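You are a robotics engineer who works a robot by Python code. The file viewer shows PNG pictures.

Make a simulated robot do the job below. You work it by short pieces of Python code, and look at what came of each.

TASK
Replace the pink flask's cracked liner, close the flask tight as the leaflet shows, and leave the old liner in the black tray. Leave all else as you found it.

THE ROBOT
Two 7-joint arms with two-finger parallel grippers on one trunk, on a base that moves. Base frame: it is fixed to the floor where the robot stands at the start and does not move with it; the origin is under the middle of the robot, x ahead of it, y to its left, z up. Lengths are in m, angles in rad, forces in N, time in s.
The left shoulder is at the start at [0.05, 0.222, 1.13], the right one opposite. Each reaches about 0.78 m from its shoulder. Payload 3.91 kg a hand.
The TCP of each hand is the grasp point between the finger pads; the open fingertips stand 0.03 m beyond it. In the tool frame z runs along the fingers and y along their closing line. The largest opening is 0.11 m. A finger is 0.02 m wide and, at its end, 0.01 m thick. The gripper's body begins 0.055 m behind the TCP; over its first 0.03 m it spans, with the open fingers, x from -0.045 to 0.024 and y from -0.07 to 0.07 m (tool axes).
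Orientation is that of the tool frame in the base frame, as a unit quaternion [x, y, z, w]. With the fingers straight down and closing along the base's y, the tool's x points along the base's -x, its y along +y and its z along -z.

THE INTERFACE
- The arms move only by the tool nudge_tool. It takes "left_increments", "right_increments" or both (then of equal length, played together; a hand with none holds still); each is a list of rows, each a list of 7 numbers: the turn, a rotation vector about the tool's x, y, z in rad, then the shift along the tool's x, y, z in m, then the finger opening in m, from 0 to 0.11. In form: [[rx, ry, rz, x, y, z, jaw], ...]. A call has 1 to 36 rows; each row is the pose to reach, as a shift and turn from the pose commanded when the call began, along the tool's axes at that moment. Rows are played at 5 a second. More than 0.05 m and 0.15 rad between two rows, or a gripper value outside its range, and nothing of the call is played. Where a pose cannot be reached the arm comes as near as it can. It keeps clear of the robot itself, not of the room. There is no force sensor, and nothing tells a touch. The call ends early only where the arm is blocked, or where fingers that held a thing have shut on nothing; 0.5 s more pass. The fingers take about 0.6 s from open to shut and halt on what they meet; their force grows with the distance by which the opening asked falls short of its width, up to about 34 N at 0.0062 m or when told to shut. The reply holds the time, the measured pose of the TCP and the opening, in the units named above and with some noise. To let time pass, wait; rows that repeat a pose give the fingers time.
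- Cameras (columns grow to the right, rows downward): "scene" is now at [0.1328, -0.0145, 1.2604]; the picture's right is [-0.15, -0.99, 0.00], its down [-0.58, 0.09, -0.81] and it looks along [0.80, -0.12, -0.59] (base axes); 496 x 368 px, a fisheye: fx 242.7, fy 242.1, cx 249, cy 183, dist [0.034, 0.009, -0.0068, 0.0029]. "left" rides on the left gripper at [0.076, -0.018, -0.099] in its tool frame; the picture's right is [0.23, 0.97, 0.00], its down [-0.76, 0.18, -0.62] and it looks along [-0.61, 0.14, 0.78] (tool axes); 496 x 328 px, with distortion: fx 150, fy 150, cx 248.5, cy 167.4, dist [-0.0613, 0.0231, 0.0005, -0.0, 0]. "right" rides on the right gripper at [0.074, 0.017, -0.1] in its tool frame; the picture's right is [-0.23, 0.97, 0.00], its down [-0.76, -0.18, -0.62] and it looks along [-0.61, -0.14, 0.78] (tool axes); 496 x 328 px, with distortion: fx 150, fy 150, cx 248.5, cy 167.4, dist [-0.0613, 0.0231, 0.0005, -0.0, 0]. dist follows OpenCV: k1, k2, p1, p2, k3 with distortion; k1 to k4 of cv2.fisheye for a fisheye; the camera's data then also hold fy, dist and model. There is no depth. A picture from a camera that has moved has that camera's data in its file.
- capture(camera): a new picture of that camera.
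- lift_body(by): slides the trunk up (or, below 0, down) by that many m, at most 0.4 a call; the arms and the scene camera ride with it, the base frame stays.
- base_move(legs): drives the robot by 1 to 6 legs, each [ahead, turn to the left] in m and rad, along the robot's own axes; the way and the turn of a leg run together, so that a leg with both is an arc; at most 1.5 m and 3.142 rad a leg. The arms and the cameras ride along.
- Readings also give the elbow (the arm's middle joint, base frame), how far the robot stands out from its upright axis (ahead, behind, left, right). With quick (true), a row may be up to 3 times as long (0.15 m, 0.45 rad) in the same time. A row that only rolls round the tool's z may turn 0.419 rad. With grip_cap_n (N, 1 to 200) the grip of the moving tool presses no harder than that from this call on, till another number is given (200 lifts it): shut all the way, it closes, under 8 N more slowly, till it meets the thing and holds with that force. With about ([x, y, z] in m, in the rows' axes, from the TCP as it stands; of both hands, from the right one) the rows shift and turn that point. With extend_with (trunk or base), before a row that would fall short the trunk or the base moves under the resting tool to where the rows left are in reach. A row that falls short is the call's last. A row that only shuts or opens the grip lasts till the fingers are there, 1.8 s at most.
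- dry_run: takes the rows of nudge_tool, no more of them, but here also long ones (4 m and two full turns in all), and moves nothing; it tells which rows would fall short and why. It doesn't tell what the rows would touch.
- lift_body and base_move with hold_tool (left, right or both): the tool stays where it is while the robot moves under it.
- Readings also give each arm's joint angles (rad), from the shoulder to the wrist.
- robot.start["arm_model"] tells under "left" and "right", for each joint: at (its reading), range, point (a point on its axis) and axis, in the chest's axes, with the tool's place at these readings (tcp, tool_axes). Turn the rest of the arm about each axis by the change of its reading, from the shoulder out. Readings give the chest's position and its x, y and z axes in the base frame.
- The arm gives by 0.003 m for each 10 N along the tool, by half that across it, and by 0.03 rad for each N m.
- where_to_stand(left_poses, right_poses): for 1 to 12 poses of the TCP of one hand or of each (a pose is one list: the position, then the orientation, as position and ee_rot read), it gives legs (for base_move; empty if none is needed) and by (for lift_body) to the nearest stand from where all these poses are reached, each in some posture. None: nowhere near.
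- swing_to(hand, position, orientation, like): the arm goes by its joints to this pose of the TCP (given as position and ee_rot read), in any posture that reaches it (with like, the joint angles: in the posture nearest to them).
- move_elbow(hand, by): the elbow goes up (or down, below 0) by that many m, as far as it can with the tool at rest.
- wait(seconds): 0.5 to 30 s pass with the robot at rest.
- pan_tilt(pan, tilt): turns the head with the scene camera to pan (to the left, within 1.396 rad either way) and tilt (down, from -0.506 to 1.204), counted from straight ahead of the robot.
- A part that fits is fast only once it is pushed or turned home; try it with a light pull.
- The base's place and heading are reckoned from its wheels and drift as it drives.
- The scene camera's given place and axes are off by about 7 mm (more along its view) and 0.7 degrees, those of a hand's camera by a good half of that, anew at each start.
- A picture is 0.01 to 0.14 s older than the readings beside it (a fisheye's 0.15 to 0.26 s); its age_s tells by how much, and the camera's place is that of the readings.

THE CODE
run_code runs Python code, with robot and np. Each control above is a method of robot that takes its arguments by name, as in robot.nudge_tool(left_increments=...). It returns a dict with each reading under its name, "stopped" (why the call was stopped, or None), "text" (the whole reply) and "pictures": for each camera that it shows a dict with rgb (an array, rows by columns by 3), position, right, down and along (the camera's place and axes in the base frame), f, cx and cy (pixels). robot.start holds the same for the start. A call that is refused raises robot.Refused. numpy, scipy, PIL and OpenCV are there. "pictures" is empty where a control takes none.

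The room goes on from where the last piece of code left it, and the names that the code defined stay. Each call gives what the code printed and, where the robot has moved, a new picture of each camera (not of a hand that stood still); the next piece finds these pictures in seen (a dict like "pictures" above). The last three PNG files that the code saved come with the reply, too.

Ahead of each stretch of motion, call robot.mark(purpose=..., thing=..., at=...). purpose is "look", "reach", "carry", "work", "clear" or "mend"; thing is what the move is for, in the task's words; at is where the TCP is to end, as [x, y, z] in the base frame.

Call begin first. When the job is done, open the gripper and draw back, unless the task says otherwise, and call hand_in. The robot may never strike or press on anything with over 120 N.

Request:
begin()

```text
The code runs in /workdir/runs/start0.
clock: 0.0
left_position: [0.4337, 0.0969, 1.0344]
left_ee_rot: [0.0, 1.0, 0.0, 0.001]
left_width: 0.1101
left_joint angles: [1.698, 0.525, -1.424, 1.716, -1.429, 1.761, -1.93]
left_elbow: [0.3146, 0.3511, 1.1665]
right_position: [0.3391, -0.219, 1.0843]
right_ee_rot: [0.0, 1.0, -0.001, 0.0]
right_width: 0.1099
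right_joint angles: [1.614, 0.956, -1.07, 2.11, -1.253, 2.011, -1.911]
right_elbow: [0.2356, -0.4533, 1.1465]
trunk travel left (down, up): [-0.372, 0.111]
robot x, y, heading: [0.0023, -0.0018, 0.005]
stands out: [0.478, 0.293, 0.417, 0.524]
chest position: [0.0005, 0.0002, 1.1304]
chest axes: [[1.0, 0.0, 0.0], [0.0, 1.0, 0.0], [0.0, 0.0, 1.0]]
head pan, tilt: [-0.155, 0.634]
at 0 s; pictures: scene, right, left
```

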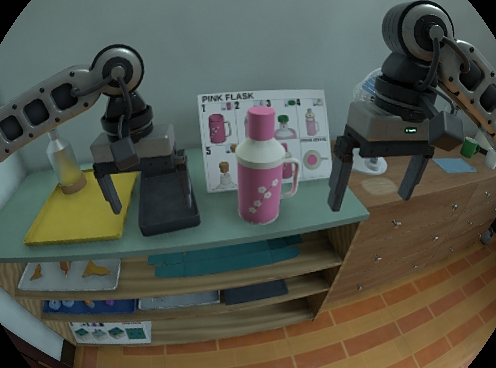

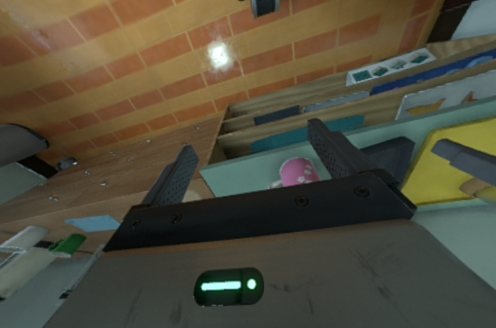

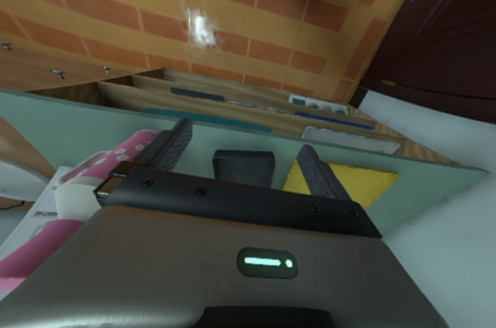

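```python
from PIL import Image
import cv2, json
print(robot.start.keys())
print(robot.start['arm_model'])
def grab(cam,n=6):
    ps=[robot.capture(camera=cam)['pictures'][cam] for _ in range(n)]
    p=dict(ps[-1]); p['rgb']=np.mean([q['rgb'].astype(float) for q in ps],0)
    return p
def zoom(p,box,s,name,gamma=1.0):
    a=np.clip(p['rgb'],0,255)
    a=(255*(a/255.)**gamma).astype(np.uint8)
    im=Image.fromarray(a).crop(box); im=im.resize((int(im.width*s),int(im.height*s)),Image.LANCZOS); im.save(name)
s0=grab('scene',10)
print({k:v for k,v in s0.items() if k!='rgb'})
zoom(s0,(185,80,345,235),7,'a.png',0.8)
zoom(s0,(0,100,220,260),5,'b.png',0.8)
zoom(s0,(0,0,496,368),2.5,'c.png',0.8)
```

```text
dict_keys(['stopped', 'text', 'clock', 'left_position', 'left_ee_rot', 'left_width', 'left_joint angles', 'left_elbow', 'right_position', 'right_ee_rot', 'right_width', 'right_joint angles', 'right_elbow', 'trunk travel left (down, up)', 'robot x, y, heading', 'stands out', 'chest position', 'chest axes', 'head pan, tilt', 'pictures', 'arm_model'])
{'left': {'at': [1.6989, 0.52482, -1.42454, 1.71514, -1.42925, 1.76121, -1.92981], 'range': [[-1.15192, 2.96706], [-0.40143, 2.56563], [-2.56563, 2.56563], [0.03491, 2.51327], [-2.86234, 2.86234], [-2.00713, 2.00713], [-3.00197, 3.00197]], 'point': [[0.05, 0.1578, 0.0], [0.05, 0.2222, 0.0], [0.1266, 0.267, 0.0099], [0.3149, 0.3542, 0.0371], [0.365, 0.277, 0.0573], [0.4325, 0.0969, 0.0945], [0.4325, 0.0969, 0.0395]], 'axis': [[0.0, -1.0, 0.0], [-0.1278, 0.0, 0.9918], [-0.8583, -0.5011, -0.1106], [0.1989, -0.1261, -0.9719], [-0.3446, 0.9194, -0.1898], [0.9363, 0.3512, 0.0008], [-0.0009, 0.0002, 1.0]], 'slides': [False, False, False, False, False, False, False], 'tcp': [0.4327, 0.0969, -0.0955], 'tool_axes': [[-1.0, 0.0002, -0.0009], [0.0002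, 1.0, -0.0002], [0.0009, -0.0002, -1.0]]}, 'right': {'at': [1.61408, 0.95731, -1.06989, 2.1094, -1.25262, 2.00992, -1.91148], 'range': [[-1.15192, 2.96706], [-0.40143, 2.56563], [-2.56563, 2.56563], [0.03491, 2.51327], [-2.86234, 2.86234], [-2.00713, 2.00713], [-3.00197, 3.00197]], 'point': [[0.05, -0.1578, 0.0], [0.05, -0.2222, 0.0], [0.1014, -0.2952, 0.0022], [0.2351, -0.4555, 0.0176], [0.28, -0.3857, 0.0625], [0.3392, -0.2187, 0.1459], [0.3392, -0.2187, 0.0909]], 'axis': [[0.0, -1.0, 0.0], [0.0432, 0.0, -0.9991], [0.5752, -0.8176, 0.0249], [-0.4302, -0.2765, 0.8593], [0.3023, 0.8529, 0.4257], [-0.9425, 0.3342, -0.0003], [0.0004, 0.0005, -1.0]], 'slides': [False, False, False, False, False, False, False], 'tcp': [0.3392, -0.2186, -0.0441], 'tool_axes': [[-1.0, 0.0, -0.0004], [0.0, 1.0, 0.0005], [0.0004, 0.0005, -1.0]]}}
{'position': array([ 0.1328, -0.0145,  1.2604]), 'right': array([-0.1545, -0.988 ,  0.    ]), 'down': array([-0.5844,  0.0914, -0.8063]), 'along': array([ 0.7966, -0.1246, -0.5915]), 'f': 242.7, 'cx': 249.0, 'cy': 183.0, 'fy': 242.1, 'dist': array([ 0.034 ,  0.009 , -0.0068,  0.0029]), 'model': 'fisheye', 'age_s': 0.167}
at 0 s; pictures: a.png, b.png, c.png
```

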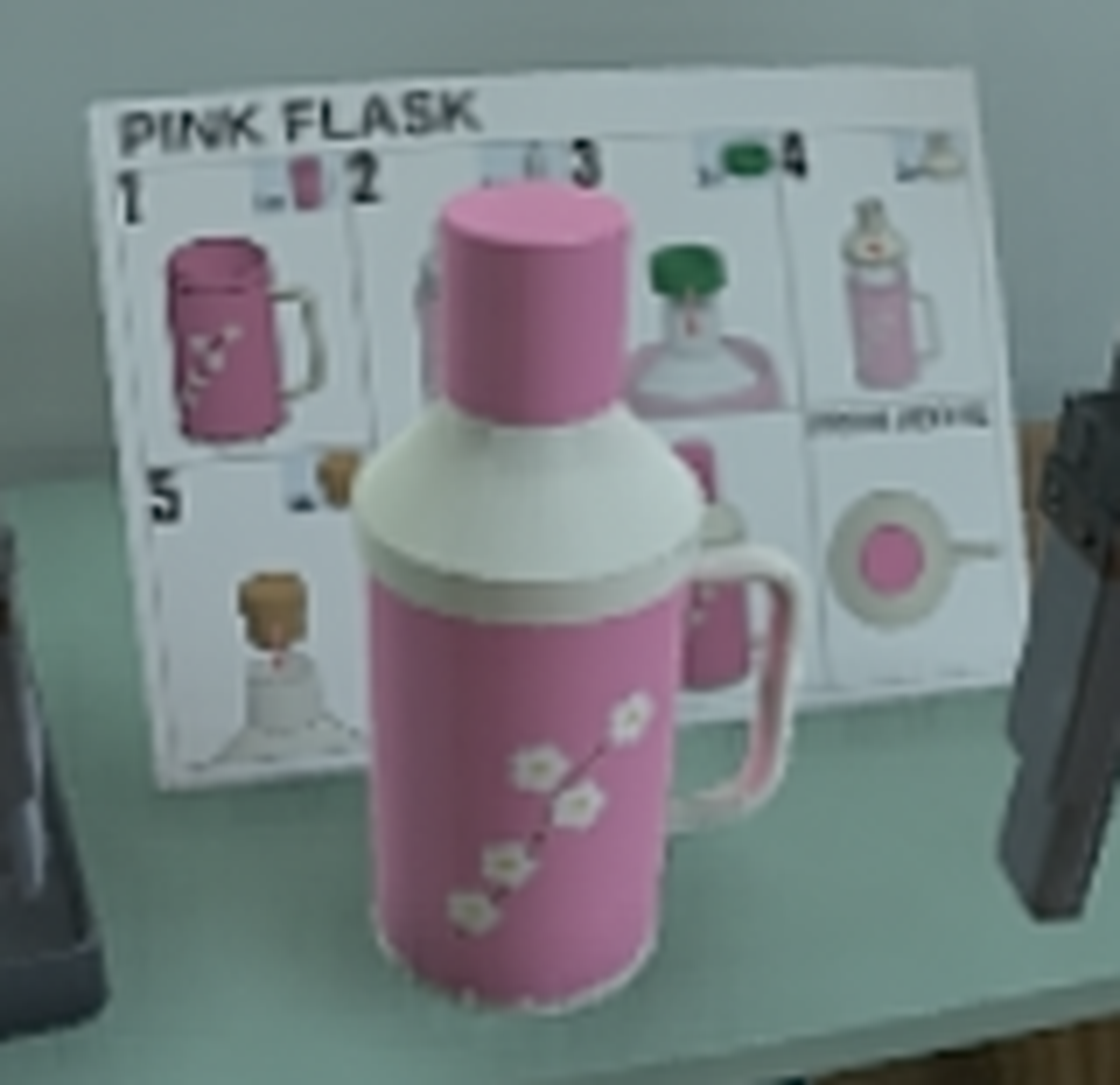

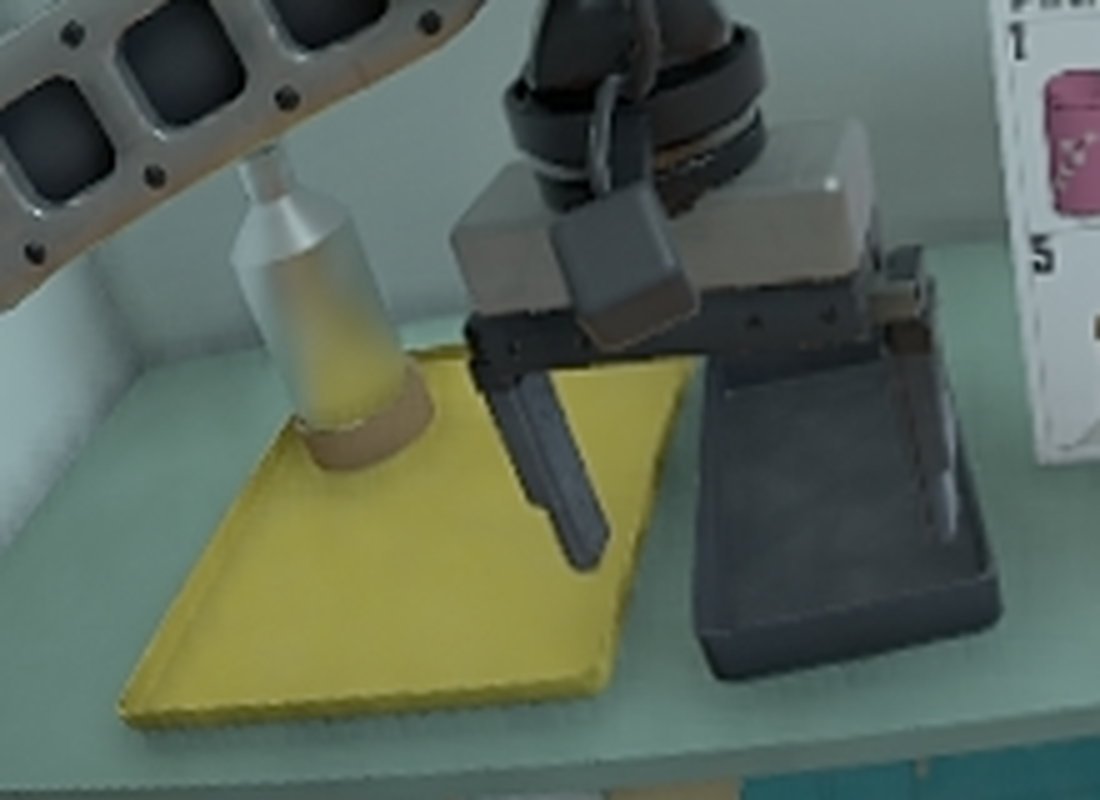

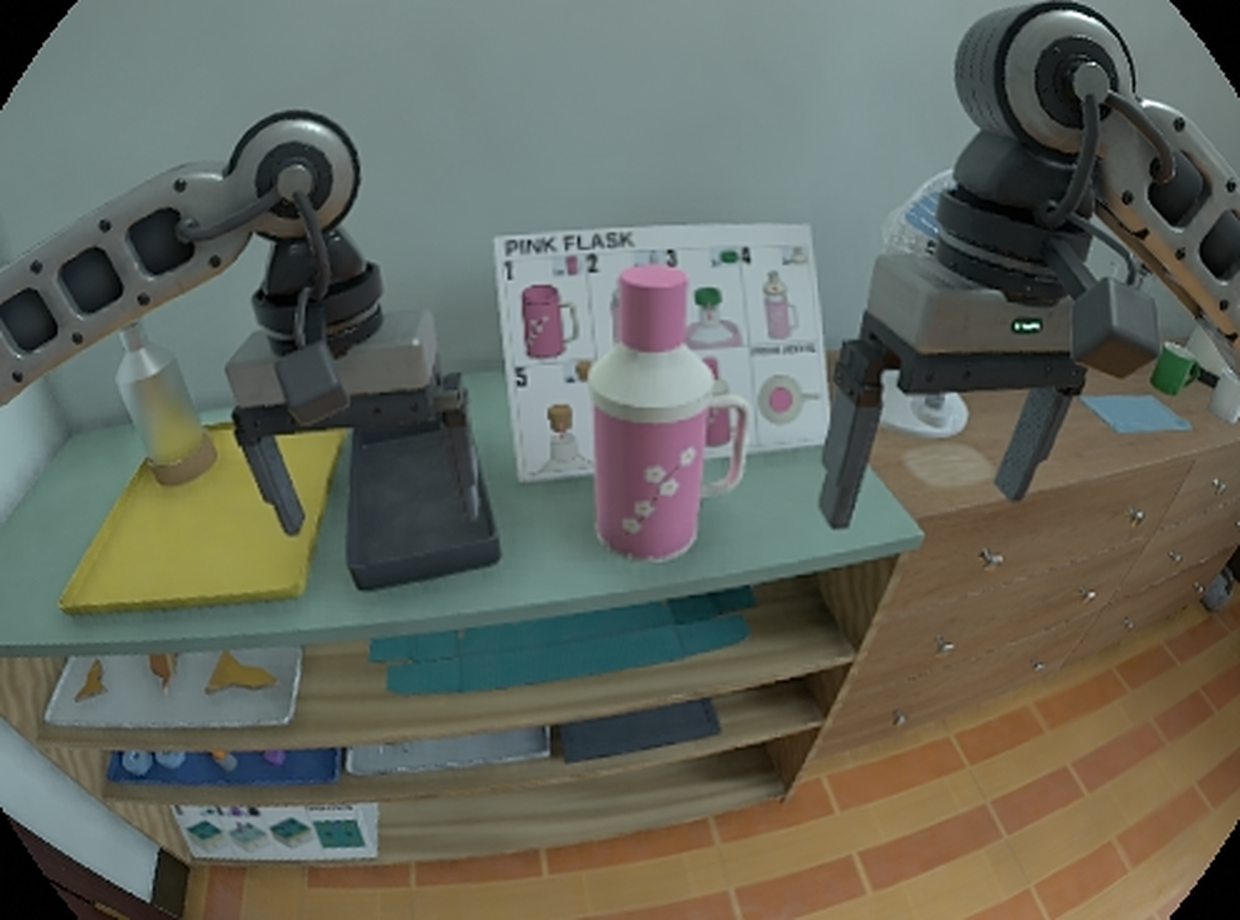

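```python
from scipy.spatial.transform import Rotation as Rot
from scipy.optimize import least_squares
np.set_printoptions(precision=4,suppress=True,linewidth=150)
def Kof(p): return np.array([[p['f'],0,p['cx']],[0,p.get('fy',p['f']),p['cy']],[0,0,1.]])
def Rof(p): return np.array([p['right'],p['down'],p['along']]).T
def ray(p,uv):
    uv=np.array(uv,float).reshape(-1,1,2)
    if p.get('model')=='fisheye': n=cv2.fisheye.undistortPoints(uv,Kof(p),np.array(p['dist'],float))
    else: n=cv2.undistortPointsIter(uv,Kof(p),np.array(p['dist'],float),None,None,(3,200,1e-9))
    n=n.reshape(-1,2); d=np.c_[n,np.ones(len(n))]@Rof(p).T
    d/=np.linalg.norm(d,axis=1)[:,None]
    return d[0] if len(d)==1 else d
def proj(p,X):
    X=np.array(X,float).reshape(-1,3); c=(X-p['position'])@Rof(p)
    if p.get('model')=='fisheye': uv,_=cv2.fisheye.projectPoints(c.reshape(-1,1,3),np.zeros(3),np.zeros(3),Kof(p),np.array(p['dist'],float))
    else: uv,_=cv2.projectPoints(c.reshape(-1,1,3),np.zeros(3),np.zeros(3),Kof(p),np.array(p['dist'],float))
    uv=uv.reshape(-1,2); uv[c[:,2]<=0.005]=np.nan
    return uv[0] if len(uv)==1 else uv
def onz(p,uv,z):
    d=ray(p,uv); o=np.array(p['position']); return o+d*(z-o[2])/d[2]
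def tri(*obs):
    A=np.zeros((3,3));b=np.zeros(3)
    for p,uv in obs:
        d=ray(p,uv);M=np.eye(3)-np.outer(d,d);A+=M;b+=M@p['position']
    X=np.linalg.solve(A,b)
    return X,[np.round(proj(p,X)-uv,1) for p,uv in obs]
def zg(p,box,s,name,gamma=0.8,step=10,curves=()):
    from PIL import ImageDraw
    a=(255*(np.clip(p['rgb'],0,255)/255.)**gamma).astype(np.uint8)
    im=Image.fromarray(a).crop(box); im=im.resize((int(im.width*s),int(im.height*s)),Image.BICUBIC)
    d=ImageDraw.Draw(im)
    for u in range((box[0]//step+1)*step,box[2],step):
        x=(u-box[0]+.5)*s; d.line([(x,0),(x,8)],fill='yellow'); d.text((x-8,9),str(u),fill='yellow')
    for v in range((box[1]//step+1)*step,box[3],step):
        y=(v-box[1]+.5)*s; d.line([(0,y),(8,y)],fill='yellow'); d.text((10,y-5),str(v),fill='yellow')
    for C in curves:
        uv=proj(p,C).reshape(-1,2)
        for u,v in uv:
            if np.isfinite(u) and abs(u)<2000 and abs(v)<2000:
                x=(u-box[0]+.5)*s;y=(v-box[1]+.5)*s; d.ellipse([x-1,y-1,x+1,y+1],fill='red')
    im.save(name)
def circ(c,r,n=48):
    t=np.linspace(0,2*np.pi,n,endpoint=False); return np.c_[c[0]+r*np.cos(t),c[1]+r*np.sin(t),np.full(n,c[2])]
l0=grab('left');r0=grab('right')
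zg(l0,(0,0,496,328),3,'a.png',step=20);zg(r0,(0,0,496,328),3,'b.png',step=20);zg(s0,(0,60,496,368),3,'c.png',step=20)
```

```text
at 0 s; pictures: a.png, b.png, c.png
```

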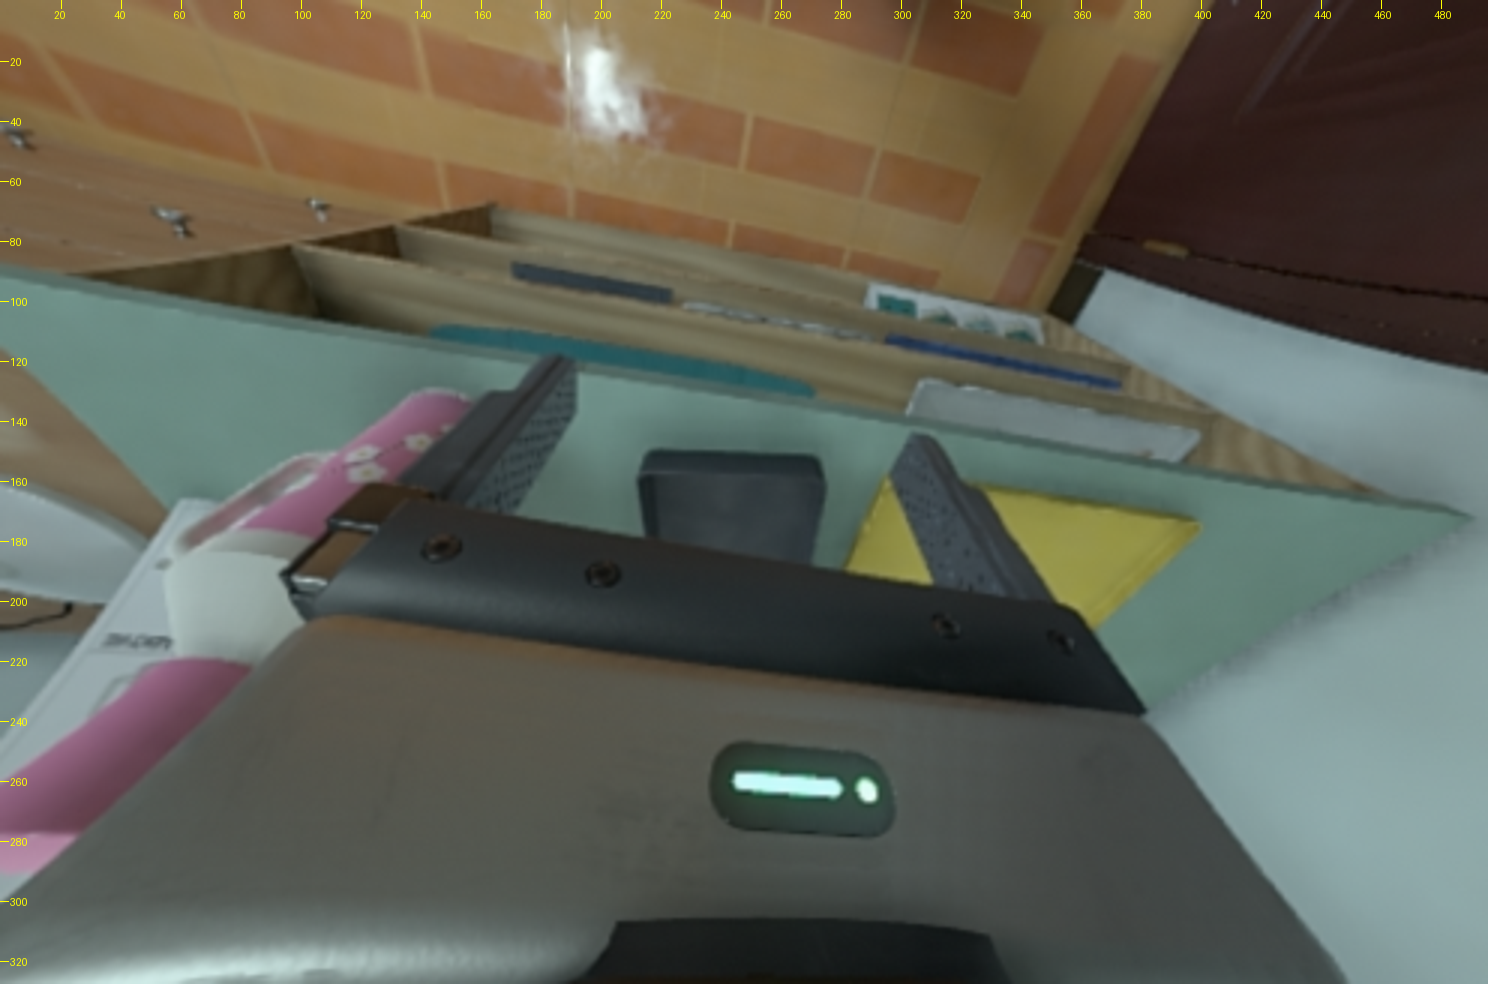

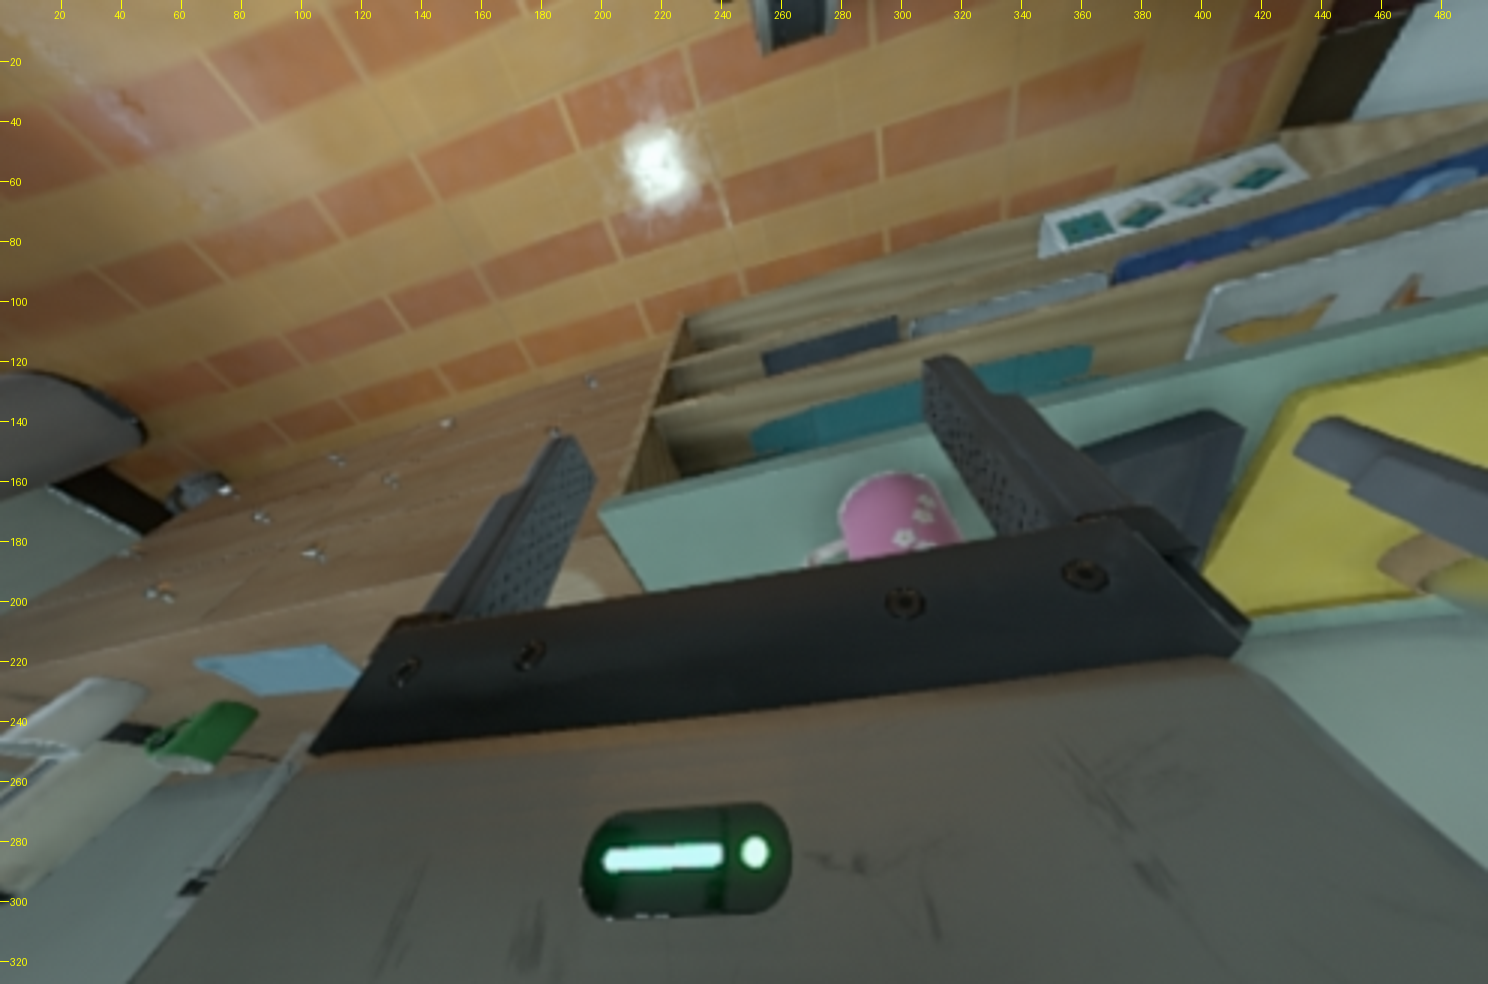

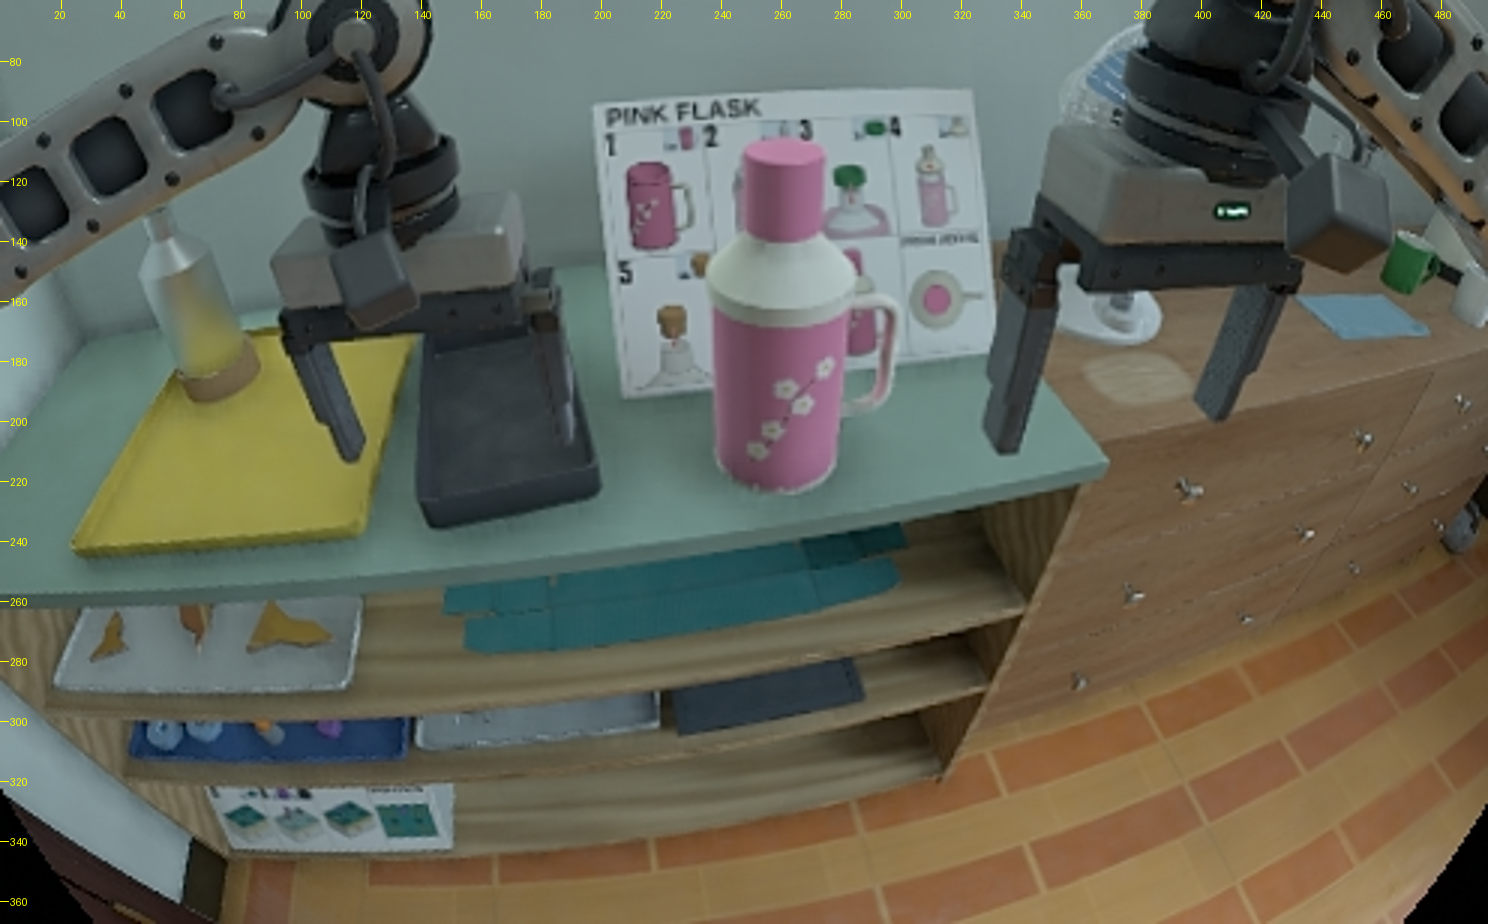

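```python
def P3(x,y,ox=0,oy=0,s=3): return (x/s+ox-.5,y/s+oy-.5)
S=lambda x,y:(s0,P3(x,y,0,60)); L=lambda x,y:(l0,P3(x,y)); R_=lambda x,y:(r0,P3(x,y))
print('table corner',tri(S(1107,461),R_(601,516)))
print('yellow FL top',tri(S(72,546),L(1200,522)))
print('yellow FR top',tri(S(363,524),R_(1290,405),L(888,480)))
print('flower low',tri(S(757,450),R_(925,492)))
print('flower 2',tri(S(772,430),R_(924,516),L(420,441)))
print('flower 3',tri(S(803,405),R_(904,537),L(362,453)))
print('flower 4',tri(S(786,389),L(370,472)))
print('leaflet BR',tri(S(996,352),L(180,500)))
print('blue cloth',tri(S(1430,335),R_(195,663)),tri(S(1345,338),R_(327,646)))
print('floor corner',tri(S(942,778),R_(684,315),L(495,203)))
for h in ['left','right']:
    p=np.array(robot.start[h+'_position']);Rm=Rot.from_quat(robot.start[h+'_ee_rot']).as_matrix()
    for sgn in (1,-1): print(h,(proj(s0,p+Rm@[0,sgn*.06,.03])+.5-[0,60])*3)
```

```text
table corner (array([ 0.5481, -0.4356,  0.7998]), [array([0.5, 0.5]), array([0.4, 0.5])])
yellow FL top (array([0.5239, 0.5638, 0.829 ]), [array([2.1, 2.2]), array([2.8, 2.5])])
yellow FR top (array([0.5542, 0.252 , 0.8157]), [array([1.2, 1.7]), array([ 1.5, -0. ]), array([0.1, 1.4])])
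flower low (array([ 0.5599, -0.0917,  0.852 ]), [array([1.4, 3.1]), array([1.5, 2.5])])
flower 2 (array([ 0.5578, -0.1022,  0.8776]), [array([1. , 2.1]), array([0.9, 0.4]), array([-0.5,  1.7])])
flower 3 (array([ 0.5587, -0.1262,  0.8992]), [array([0.9, 2.2]), array([0.8, 0.6]), array([-0.6,  1.7])])
flower 4 (array([ 0.5538, -0.1078,  0.922 ]), [array([-0.5,  1.9]), array([-1.7,  2. ])])
leaflet BR (array([ 0.727 , -0.3873,  0.8113]), [array([-0. ,  0.4]), array([-0.4,  0.5])])
blue cloth (array([ 0.7186, -1.2966,  0.7668]), [array([ 0., -0.]), array([-0., -0.])]) (array([ 0.6452, -0.8876,  0.8427]), [array([-0.6,  0.1]), array([-0.9,  0.2])])
floor corner (array([ 0.5531, -0.4257,  0.0187]), [array([0.7, 1. ]), array([0.7, 0.7]), array([-0.2,  0. ])])
left [361.3699 453.1546]
left [568.2362 435.6196]
right [1003.3554  444.969 ]
right [1208.481   413.1615]
at 0 s; pictures: none, as the robot has not moved
```

```python
zg(s0,(220,95,310,235),9,'a.png',step=5)
zg(s0,(30,115,105,205),12,'b.png',step=5)
for z in (0.80,0.81,0.82):
    print(z)
    for n,xy in dict(base_front=(775,492),baseL=(714,455),baseR=(838,455),ybl=(78,556),ybr=(362,534),yfar=(420,340),blk_l=(432,527),blk_r=(598,492),lin=(210,402),leafL=(622,397),leafR=(996,352),edge1=(100,592),edge2=(700,527),corner=(1107,461),back=(570,268)).items():
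        print('  ',n,onz(*S(*xy),z))
```

```text
0.8
   base_front [ 0.5709 -0.1065  0.8   ]
   baseL [ 0.6267 -0.0594  0.8   ]
   baseR [ 0.6085 -0.1731  0.8   ]
   ybl [0.5457 0.6002 0.8   ]
   ybr [0.5632 0.2648 0.8   ]
   yfar [0.8764 0.2726 0.8   ]
   blk_l [0.5665 0.1977 0.8   ]
   blk_r [0.5932 0.0484 0.8   ]
   lin [0.7893 0.5355 0.8   ]
   leafL [0.7273 0.0241 0.8   ]
   leafR [ 0.7445 -0.398   0.8   ]
   edge1 [0.4999 0.5413 0.8   ]
   edge2 [ 0.54   -0.0371  0.8   ]
   corner [ 0.5503 -0.435   0.8   ]
   back [1.0246 0.0925 0.8   ]
0.81
   base_front [ 0.5614 -0.1045  0.81  ]
   baseL [ 0.616  -0.0584  0.81  ]
   baseR [ 0.5981 -0.1697  0.81  ]
   ybl [0.5367 0.5868 0.81  ]
   ybr [0.5539 0.2587 0.81  ]
   yfar [0.8602 0.2664 0.81  ]
   blk_l [0.5571 0.1931 0.81  ]
   blk_r [0.5832 0.0471 0.81  ]
   lin [0.7751 0.5236 0.81  ]
   leafL [0.7144 0.0232 0.81  ]
   leafR [ 0.7312 -0.3897  0.81  ]
   edge1 [0.492  0.5293 0.81  ]
   edge2 [ 0.5311 -0.0367  0.81  ]
   corner [ 0.5413 -0.4258  0.81  ]
   back [1.0052 0.0902 0.81  ]
0.82
   base_front [ 0.5518 -0.1025  0.82  ]
   baseL [ 0.6052 -0.0575  0.82  ]
   baseR [ 0.5878 -0.1662  0.82  ]
   ybl [0.5277 0.5735 0.82  ]
   ybr [0.5445 0.2526 0.82  ]
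   yfar [0.8441 0.2601 0.82  ]
   blk_l [0.5477 0.1885 0.82  ]
   blk_r [0.5732 0.0457 0.82  ]
   lin [0.7608 0.5116 0.82  ]
   leafL [0.7015 0.0224 0.82  ]
   leafR [ 0.7179 -0.3813  0.82  ]
   edge1 [0.484  0.5172 0.82  ]
   edge2 [ 0.5223 -0.0362  0.82  ]
   corner [ 0.5322 -0.4167  0.82  ]
   back [0.9859 0.0878 0.82  ]
at 0 s; pictures: a.png, b.png
```

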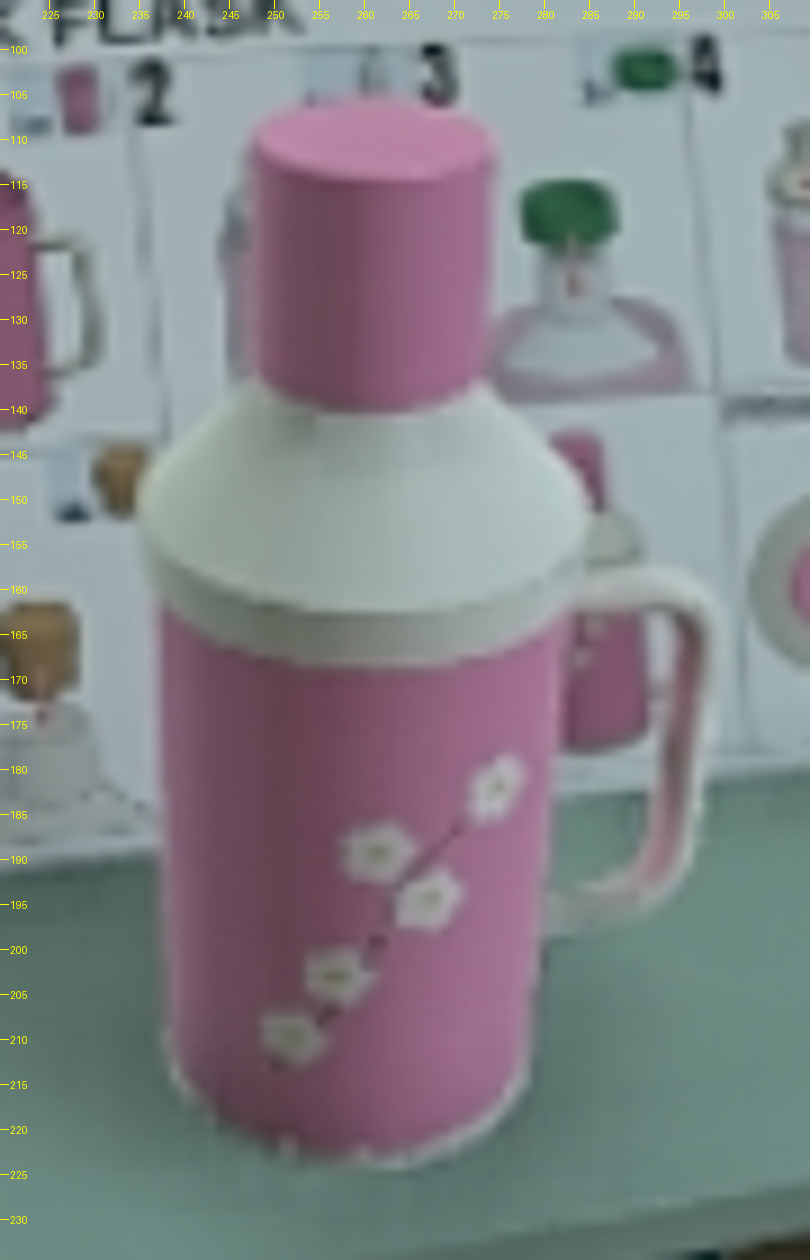

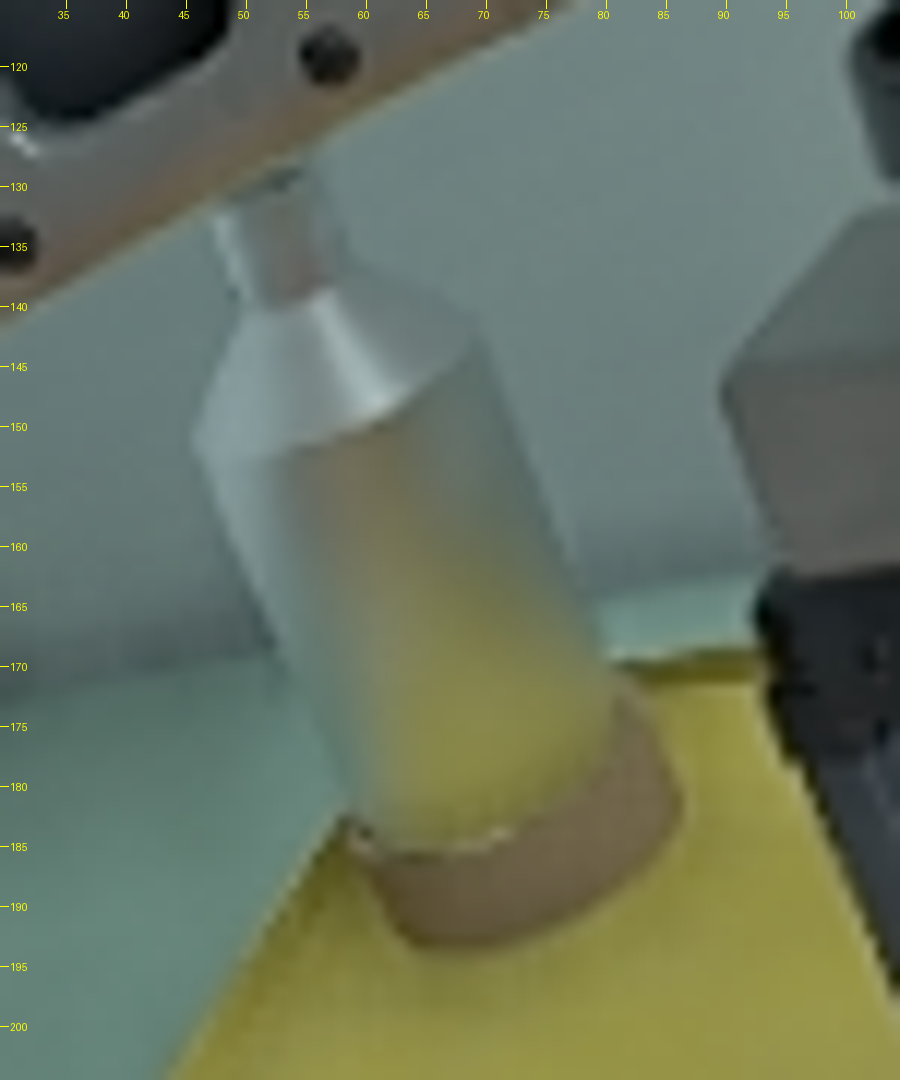

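```python
def cdist(p,uv,c,r):
    # signed pixel distance from uv to the projected horizontal circle
    P=proj(p,circ(c,r,360)); P=P[np.isfinite(P[:,0])]
    A=P;B=np.roll(P,-1,0);d=B-A;t=np.clip(((uv-A)*d).sum(1)/((d*d).sum(1)+1e-12),0,1)
    dist=np.linalg.norm(A+d*t[:,None]-uv,axis=1).min()
    return dist*(1 if cv2.pointPolygonTest(P.astype(np.float32),(float(uv[0]),float(uv[1])),False)<0 else -1)
def sdist(p,uv,c,r):
    d=ray(p,uv);o=np.array(p['position']);h=d[:2]/np.linalg.norm(d[:2]);v=np.array(c[:2])-o[:2]
    L=(v@h)/np.linalg.norm(d[:2])
    return (abs(h[0]*v[1]-h[1]*v[0])-r)/L*p['f']
A=lambda x,y:np.array(P3(x,y,220,95,9))
for zt in (0.80,0.81):
    def res(v):
        x,y,zc,rc,zcb,zs,rs,zsb,rb,rbase=v;o=[]
        for q in [(249,143),(497,143),(375,180),(375,97)]: o.append(cdist(s0,A(*q),(x,y,zc),rc))
        o.append(cdist(s0,A(370,413),(x,y,zcb),rc))
        for q in [(136,510),(591,510),(365,612)]: o.append(cdist(s0,A(*q),(x,y,zs),rs))
        o.append(cdist(s0,A(365,666),(x,y,zsb),rs))
        for q in [(158,630),(566,630),(166,1010),(533,1010)]: o.append(sdist(s0,A(*q),(x,y),rb))
        for q in [(370,1168),(172,1085),(523,1095)]: o.append(cdist(s0,A(*q),(x,y,zt),rbase))
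        return o
    f=least_squares(res,[.615,-.113,1.09,.029,1.02,.98,.056,.96,.053,.055],x_scale=.01);print(zt,f.x,np.round(f.fun,1))
zg(l0,(0,100,200,328),5,'a.png',curves=[circ((f.x[0],f.x[1],z),r) for z,r in [(f.x[2],f.x[3]),(f.x[4],f.x[3]),(f.x[5],f.x[6]),(f.x[7],f.x[6]),(zt,f.x[9])]])
zg(r0,(240,130,340,210),8,'b.png',curves=[circ((f.x[0],f.x[1],zt),f.x[9])])
print('wheel',onz(r0,(262,15),0.04))
B=lambda x,y:np.array(P3(x,y,30,115,12))
def res(v):
    x,y,rr,zr,rl,zs,rn,zn=v;o=[]
    for q in [(410,942),(480,955),(600,900),(683,810)]: o.append(cdist(s0,B(*q),(x,y,.813),rr))
    for q in [(375,880),(660,740)]: o.append(sdist(s0,B(*q),(x,y),rr))
    o.append(cdist(s0,B(500,838),(x,y,zr),rr))
    for q in [(205,480),(330,770),(495,360),(600,640)]: o.append(sdist(s0,B(*q),(x,y),rl))
    o.append(cdist(s0,B(350,432),(x,y,zs),rl))
    for q in [(225,260),(335,220)]: o.append(sdist(s0,B(*q),(x,y),rn))
    o.append(cdist(s0,B(300,302),(x,y,zn),rn))
    return o
g=least_squares(res,[.81,.55,.05,.85,.045,.98,.018,1.02],x_scale=.01);print(g.x,np.round(g.fun,1))
```

```text
0.8 [ 0.6263 -0.1177  1.0875  0.03    1.0276  0.9892  0.0595  0.9739  0.0557  0.0595] [ 0.1 -0.1  0.1  0.2 -0.   0.1 -0.1 -0.  -0.  -0.4 -0.1  0.2  0.3  0.  -0.1  0.1]
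0.81 [ 0.6156 -0.1155  1.0913  0.0293  1.0326  0.995   0.0582  0.9801  0.0545  0.0582] [ 0.1 -0.1  0.1  0.2 -0.   0.1 -0.1 -0.  -0.  -0.4 -0.1  0.2  0.3  0.  -0.1  0.1]
wheel [ 0.1243 -0.0919  0.04  ]
[0.8182 0.5221 0.0497 0.8475 0.0456 0.9761 0.0165 0.9966] [-0.1  0.2 -0.3  0.3 -0.2  0.1 -0.  -0.1  0.3  0.  -0.2 -0.   0.1 -0.1  0. ]
at 0 s; pictures: a.png, b.png
```

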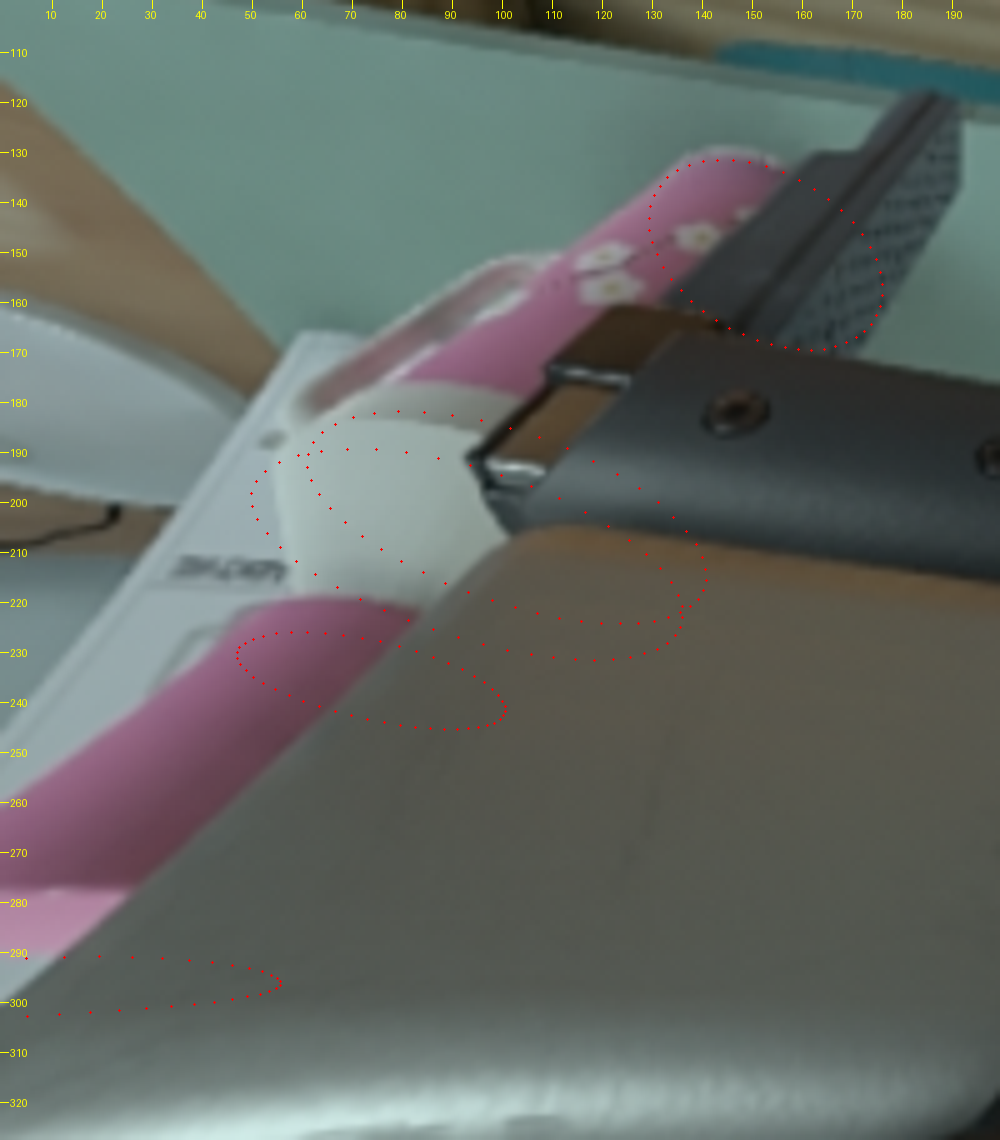

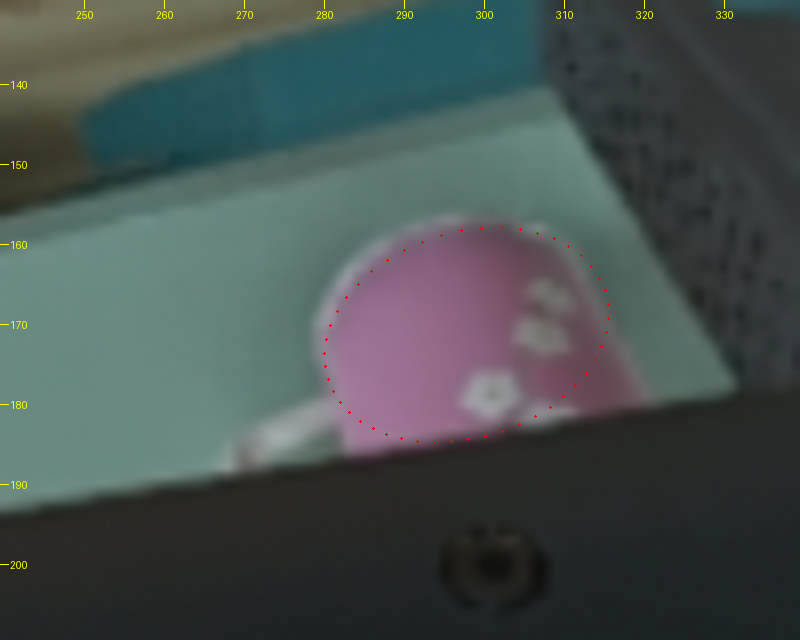

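```python
AM=robot.start['arm_model']
def fk(h,q,chest,CA=np.eye(3),full=False):
    m=AM[h];Rm=np.eye(3);t=np.zeros(3);pts=[];axs=[]
    for i in range(7):
        a=np.array(m['axis'][i]);a=a/np.linalg.norm(a);p=np.array(m['point'][i])
        pts.append(chest+CA@(Rm@p+t));axs.append(CA@Rm@a)
        th=q[i]-m['at'][i];K=np.array([[0,-a[2],a[1]],[a[2],0,-a[0]],[-a[1],a[0],0]])
        Ri=np.eye(3)+np.sin(th)*K+(1-np.cos(th))*K@K
        t=t+Rm@(p-Ri@p);Rm=Rm@Ri
    P=chest+CA@(Rm@np.array(m['tcp'])+t);Rt=CA@Rm@np.array(m['tool_axes']).T
    return (P,Rt,np.array(pts),np.array(axs)) if full else (P,Rt)
def ik(h,P,Rt,q0,chest,CA=np.eye(3),it=60,mid=0.02):
    lo,hi=np.array(AM[h]['range']).T;q=np.array(q0,float)
    for k in range(it):
        p,Rm,pts,axs=fk(h,q,chest,CA,True)
        e=np.r_[P-p,0.3*Rot.from_matrix(Rt@Rm.T).as_rotvec()]
        J=np.r_[np.cross(axs,p-pts).T,0.3*axs.T]
        if np.linalg.norm(e)<2e-4 and k>3:break
        Jp=J.T@np.linalg.inv(J@J.T+1e-4*np.eye(6))
        z=(q-(lo+hi)/2)/((hi-lo)/2)
        dq=Jp@e-(np.eye(7)-Jp@J)@(z**7)*mid*10
        dq*=min(1,.3/np.abs(dq).max());q=np.clip(q+dq,lo+.02,hi-.02)
    return q,np.linalg.norm(e),np.minimum(q-lo,hi-q).min()
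def ori(az,tilt,roll=0):
    # az: heading of fingers (deg); tilt: 0 = straight down, 90 = level; camera on the near side/top for roll 0/180
    R0=np.diag([-1.,1,-1])
    return Rot.from_euler('z',az,degrees=True).as_matrix()@Rot.from_euler('y',-tilt,degrees=True).as_matrix()@R0@Rot.from_euler('z',roll,degrees=True).as_matrix()
print(ori(0,90), ori(0,90,180))
st=robot.start
print(fk('left',st['left_joint angles'],np.array(st['chest position']))[0])
# handle
print('handle low corner',tri((s0,A(672,893)),(r0,(268.5,187)),(l0,(102,151))))
print('handle top corner',tri((s0,A(703,590)),(l0,(58,183))))
```

```text
[[-0.  0.  1.]
 [ 0.  1.  0.]
 [-1.  0. -0.]] [[ 0.  0.  1.]
 [ 0. -1.  0.]
 [ 1.  0. -0.]]
[0.4329 0.097  1.0347]
handle low corner (array([ 0.617 , -0.2165,  0.8476]), [array([0.5, 0.8]), array([ 0.3, -1.2]), array([-0.9,  2.4])])
handle top corner (array([ 0.6147, -0.211 ,  0.9531]), [array([-0.1,  2. ]), array([-2.2,  2.6])])
at 0 s; pictures: none, as the robot has not moved
```

```python
rng=np.random.default_rng(0)
def best(h,P,Rt,chest,CA=np.eye(3),n=4):
    q0=np.array(st[h+'_joint angles']);out=None
    for k in range(n):
        q=q0.copy()
        if k: q=q+rng.normal(0,.4,7); q[6]=rng.uniform(-2.5,2.5)
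        q,e,m=ik(h,np.array(P),Rt,q,chest,CA)
        sc=(e>1e-3)*(1+e)-m*.1
        if out is None or sc<out[0]: out=(sc,q,e,m)
    return out[1:]
keys=[('handle','right',(.615,-.205,.945),ori(90,85,180)),
('top1.03','left',(.615,-.115,1.03),ori(0,0)),('top1.15','left',(.615,-.115,1.15),ori(0,0)),('top1.21','left',(.615,-.115,1.21),ori(0,0)),
('t45 1.0','left',(.615,-.115,1.0),ori(-45,45,180)),('t45 1.21','left',(.615,-.115,1.21),ori(-45,45,180)),
('trayA','left',(.60,.31,.84),ori(0,0)),('trayB','left',(.68,.33,.84),ori(0,0)),('trayC','left',(.62,.48,.85),ori(0,0)),
('new top','left',(.82,.52,1.0),ori(0,0)),('new45','left',(.82,.52,1.0),ori(20,45,180))]
for bx in (.16,.2):
  for cz in (1.13,1.18,1.23):
    print(bx,cz)
    for n,h,P,Rt in keys:
        q,e,m=best(h,P,Rt,np.array([bx,0,cz]));print('   %-9s'%n,np.round(q,2),round(e,4),round(m,2))
```

```text
0.16 1.13
   handle    [ 0.85  1.03 -1.08  1.42 -0.35  1.23 -1.75] 0.0 0.78
   top1.03   [ 1.8  -0.2  -1.58  0.99 -1.35  1.64 -1.95] 0.0001 0.2
   top1.15   [ 2.05 -0.31 -1.58  0.66 -1.16  1.83 -2.12] 0.0002 0.09
   top1.21   [ 2.17 -0.38 -1.68  0.17 -1.06  1.99 -2.36] 0.0316 0.02
   t45 1.0   [ 1.57  0.22 -1.55  1.81 -2.19  1.07  0.96] 0.0001 0.62
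   t45 1.21  [ 2.06  0.18 -1.43  1.54 -1.58  1.17  0.72] 0.0001 0.58
   trayA     [ 1.5   1.05 -1.8   1.72 -1.66  1.28 -2.45] 0.0001 0.55
   trayB     [ 1.53  0.84 -1.85  1.29 -1.51  1.27 -2.7 ] 0.0001 0.31
   trayC     [ 1.39  1.18 -1.62  1.29 -1.58  1.34 -2.98] 0.0157 0.02
   new top   [ 1.68  0.63 -1.62  0.35 -1.56  1.6   2.87] 0.0863 0.14
   new45     [ 1.55  0.92 -1.52  0.89 -1.91  0.86  0.43] 0.0002 0.86
0.16 1.18
   handle    [ 0.79  0.95 -1.1   1.3  -0.36  1.27 -1.86] 0.0 0.74
   top1.03   [ 1.66 -0.18 -1.56  1.04 -1.49  1.61 -1.92] 0.0001 0.22
   top1.15   [ 1.9  -0.25 -1.49  0.84 -1.33  1.78 -2.01] 0.0001 0.16
   top1.21   [ 2.06 -0.33 -1.53  0.61 -1.2   1.87 -2.14] 0.0002 0.07
   t45 1.0   [ 1.59  0.21 -1.74  1.8  -2.28  0.93  1.09] 0.0001 0.58
   t45 1.21  [ 1.96  0.2  -1.46  1.65 -1.71  1.14  0.8 ] 0.0 0.6
   trayA     [ 1.29  1.01 -1.69  1.65 -1.76  1.23 -2.46] 0.0 0.54
   trayB     [ 1.44  0.79 -1.88  1.21 -1.51  1.16 -2.72] 0.0001 0.28
   trayC     [ 1.28  1.13 -1.62  1.21 -1.58  1.23 -2.98] 0.0222 0.02
   new top   [ 1.59  0.49 -1.38  0.08 -1.79  1.54 -2.98] 0.1789 0.02
   new45     [ 1.45  0.91 -1.52  0.88 -1.93  0.76  0.47] 0.0001 0.84
0.16 1.23
   handle    [ 0.9   0.89 -1.42  1.14 -0.18  1.29 -2.08] 0.0001 0.71
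   top1.03   [ 1.56 -0.18 -1.6   1.05 -1.56  1.54 -1.91] 0.0001 0.22
   top1.15   [ 1.84 -0.21 -1.57  0.96 -1.33  1.67 -1.97] 0.0001 0.19
   top1.21   [ 1.94 -0.26 -1.51  0.81 -1.28  1.78 -2.03] 0.0001 0.15
   t45 1.0   [ 1.55  0.18 -1.86  1.76 -2.41  0.84  1.2 ] 0.0 0.46
   t45 1.21  [ 1.94  0.22 -1.59  1.73 -1.79  1.02  0.9 ] 0.0001 0.62
   trayA     [ 1.23  0.95 -1.76  1.55 -1.78  1.11 -2.47] 0.0 0.53
   trayB     [ 1.2   0.74 -1.63  1.09 -1.68  1.17 -2.77] 0.0001 0.24
   trayC     [ 1.14  1.06 -1.58  1.1  -1.59  1.13 -2.98] 0.034 0.02
   new top   [ 1.48  0.63 -1.44  0.35 -1.69  1.49  2.87] 0.0873 0.14
   new45     [ 1.39  0.87 -1.6   0.81 -1.89  0.63  0.49] 0.0 0.78
0.2 1.13
   handle    [ 1.02  1.18 -1.41  1.6  -0.15  1.13 -1.91] 0.0 0.88
   top1.03   [ 1.83 -0.14 -1.6   1.21 -1.31  1.6  -1.8 ] 0.0 0.26
   top1.15   [ 2.08 -0.21 -1.54  0.95 -1.12  1.79 -1.93] 0.0001 0.19
   top1.21   [ 2.18 -0.31 -1.5   0.68 -1.09  1.93 -2.05] 0.0002 0.08
   t45 1.0   [ 1.6   0.22 -1.58  1.95 -2.23  1.13  1.1 ] 0.0 0.57
   t45 1.21  [ 2.19  0.21 -1.51  1.68 -1.51  1.11  0.84] 0.0 0.61
   trayA     [ 1.34  1.16 -1.62  1.9  -1.75  1.35 -2.39] 0.0002 0.62
   trayB     [ 1.59  0.95 -1.93  1.51 -1.54  1.23 -2.59] 0.0001 0.41
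   trayC     [ 1.35  1.32 -1.59  1.48 -1.61  1.33 -2.98] 0.0001 0.02
   new top   [ 1.68  0.51 -1.63  0.05 -1.55  1.64 -2.98] 0.1698 0.02
   new45     [ 1.58  1.09 -1.58  1.17 -1.96  0.88  0.57] 0.0002 0.9
0.2 1.18
   handle    [ 0.8   1.09 -1.24  1.48 -0.25  1.17 -1.96] 0.0 0.83
   top1.03   [ 1.67 -0.13 -1.56  1.25 -1.48  1.6  -1.76] 0.0001 0.27
   top1.15   [ 1.92 -0.17 -1.47  1.09 -1.28  1.76 -1.84] 0.0001 0.23
   top1.21   [ 2.04 -0.23 -1.44  0.91 -1.21  1.86 -1.92] 0.0002 0.15
   t45 1.0   [ 1.56  0.21 -1.72  1.93 -2.36  1.04  1.2 ] 0.0001 0.51
   t45 1.21  [ 1.99  0.21 -1.44  1.79 -1.73  1.17  0.93] 0.0 0.61
   trayA     [ 1.34  1.11 -1.79  1.82 -1.79  1.19 -2.38] 0.0 0.63
   trayB     [ 1.35  0.93 -1.74  1.43 -1.66  1.21 -2.61] 0.0 0.39
   trayC     [ 1.24  1.27 -1.61  1.41 -1.61  1.2  -2.98] 0.0027 0.02
   new top   [ 1.5   0.63 -0.98  0.35 -2.17  1.67  2.79] 0.057 0.21
   new45     [ 1.52  1.08 -1.65  1.16 -1.98  0.76  0.64] 0.0 0.88
0.2 1.23
   handle    [ 0.67  0.99 -1.15  1.34 -0.32  1.23 -2.02] 0.0 0.77
   top1.03   [ 1.57 -0.13 -1.61  1.26 -1.56  1.54 -1.75] 0.0 0.27
   top1.15   [ 1.81 -0.15 -1.49  1.18 -1.37  1.7  -1.79] 0.0001 0.25
   top1.21   [ 1.99 -0.18 -1.55  1.06 -1.18  1.72 -1.87] 0.0001 0.23
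   t45 1.0   [ 1.85  0.03 -2.16  1.89 -2.5   0.73  1.69] 0.0002 0.36
   t45 1.21  [ 1.95  0.22 -1.55  1.87 -1.84  1.09  1.03] 0.0001 0.62
   trayA     [ 1.16  1.05 -1.71  1.72 -1.87  1.12 -2.39] 0.0 0.61
   trayB     [ 1.29  0.86 -1.83  1.33 -1.65  1.08 -2.63] 0.0002 0.37
   trayC     [ 1.14  1.2  -1.63  1.31 -1.61  1.08 -2.98] 0.0102 0.02
   new top   [ 1.5   0.51 -1.45  0.05 -1.66  1.48 -2.98] 0.1685 0.02
   new45     [ 1.43  1.05 -1.68  1.11 -2.02  0.64  0.7 ] 0.0 0.85
at 0 s; pictures: none, as the robot has not moved
```

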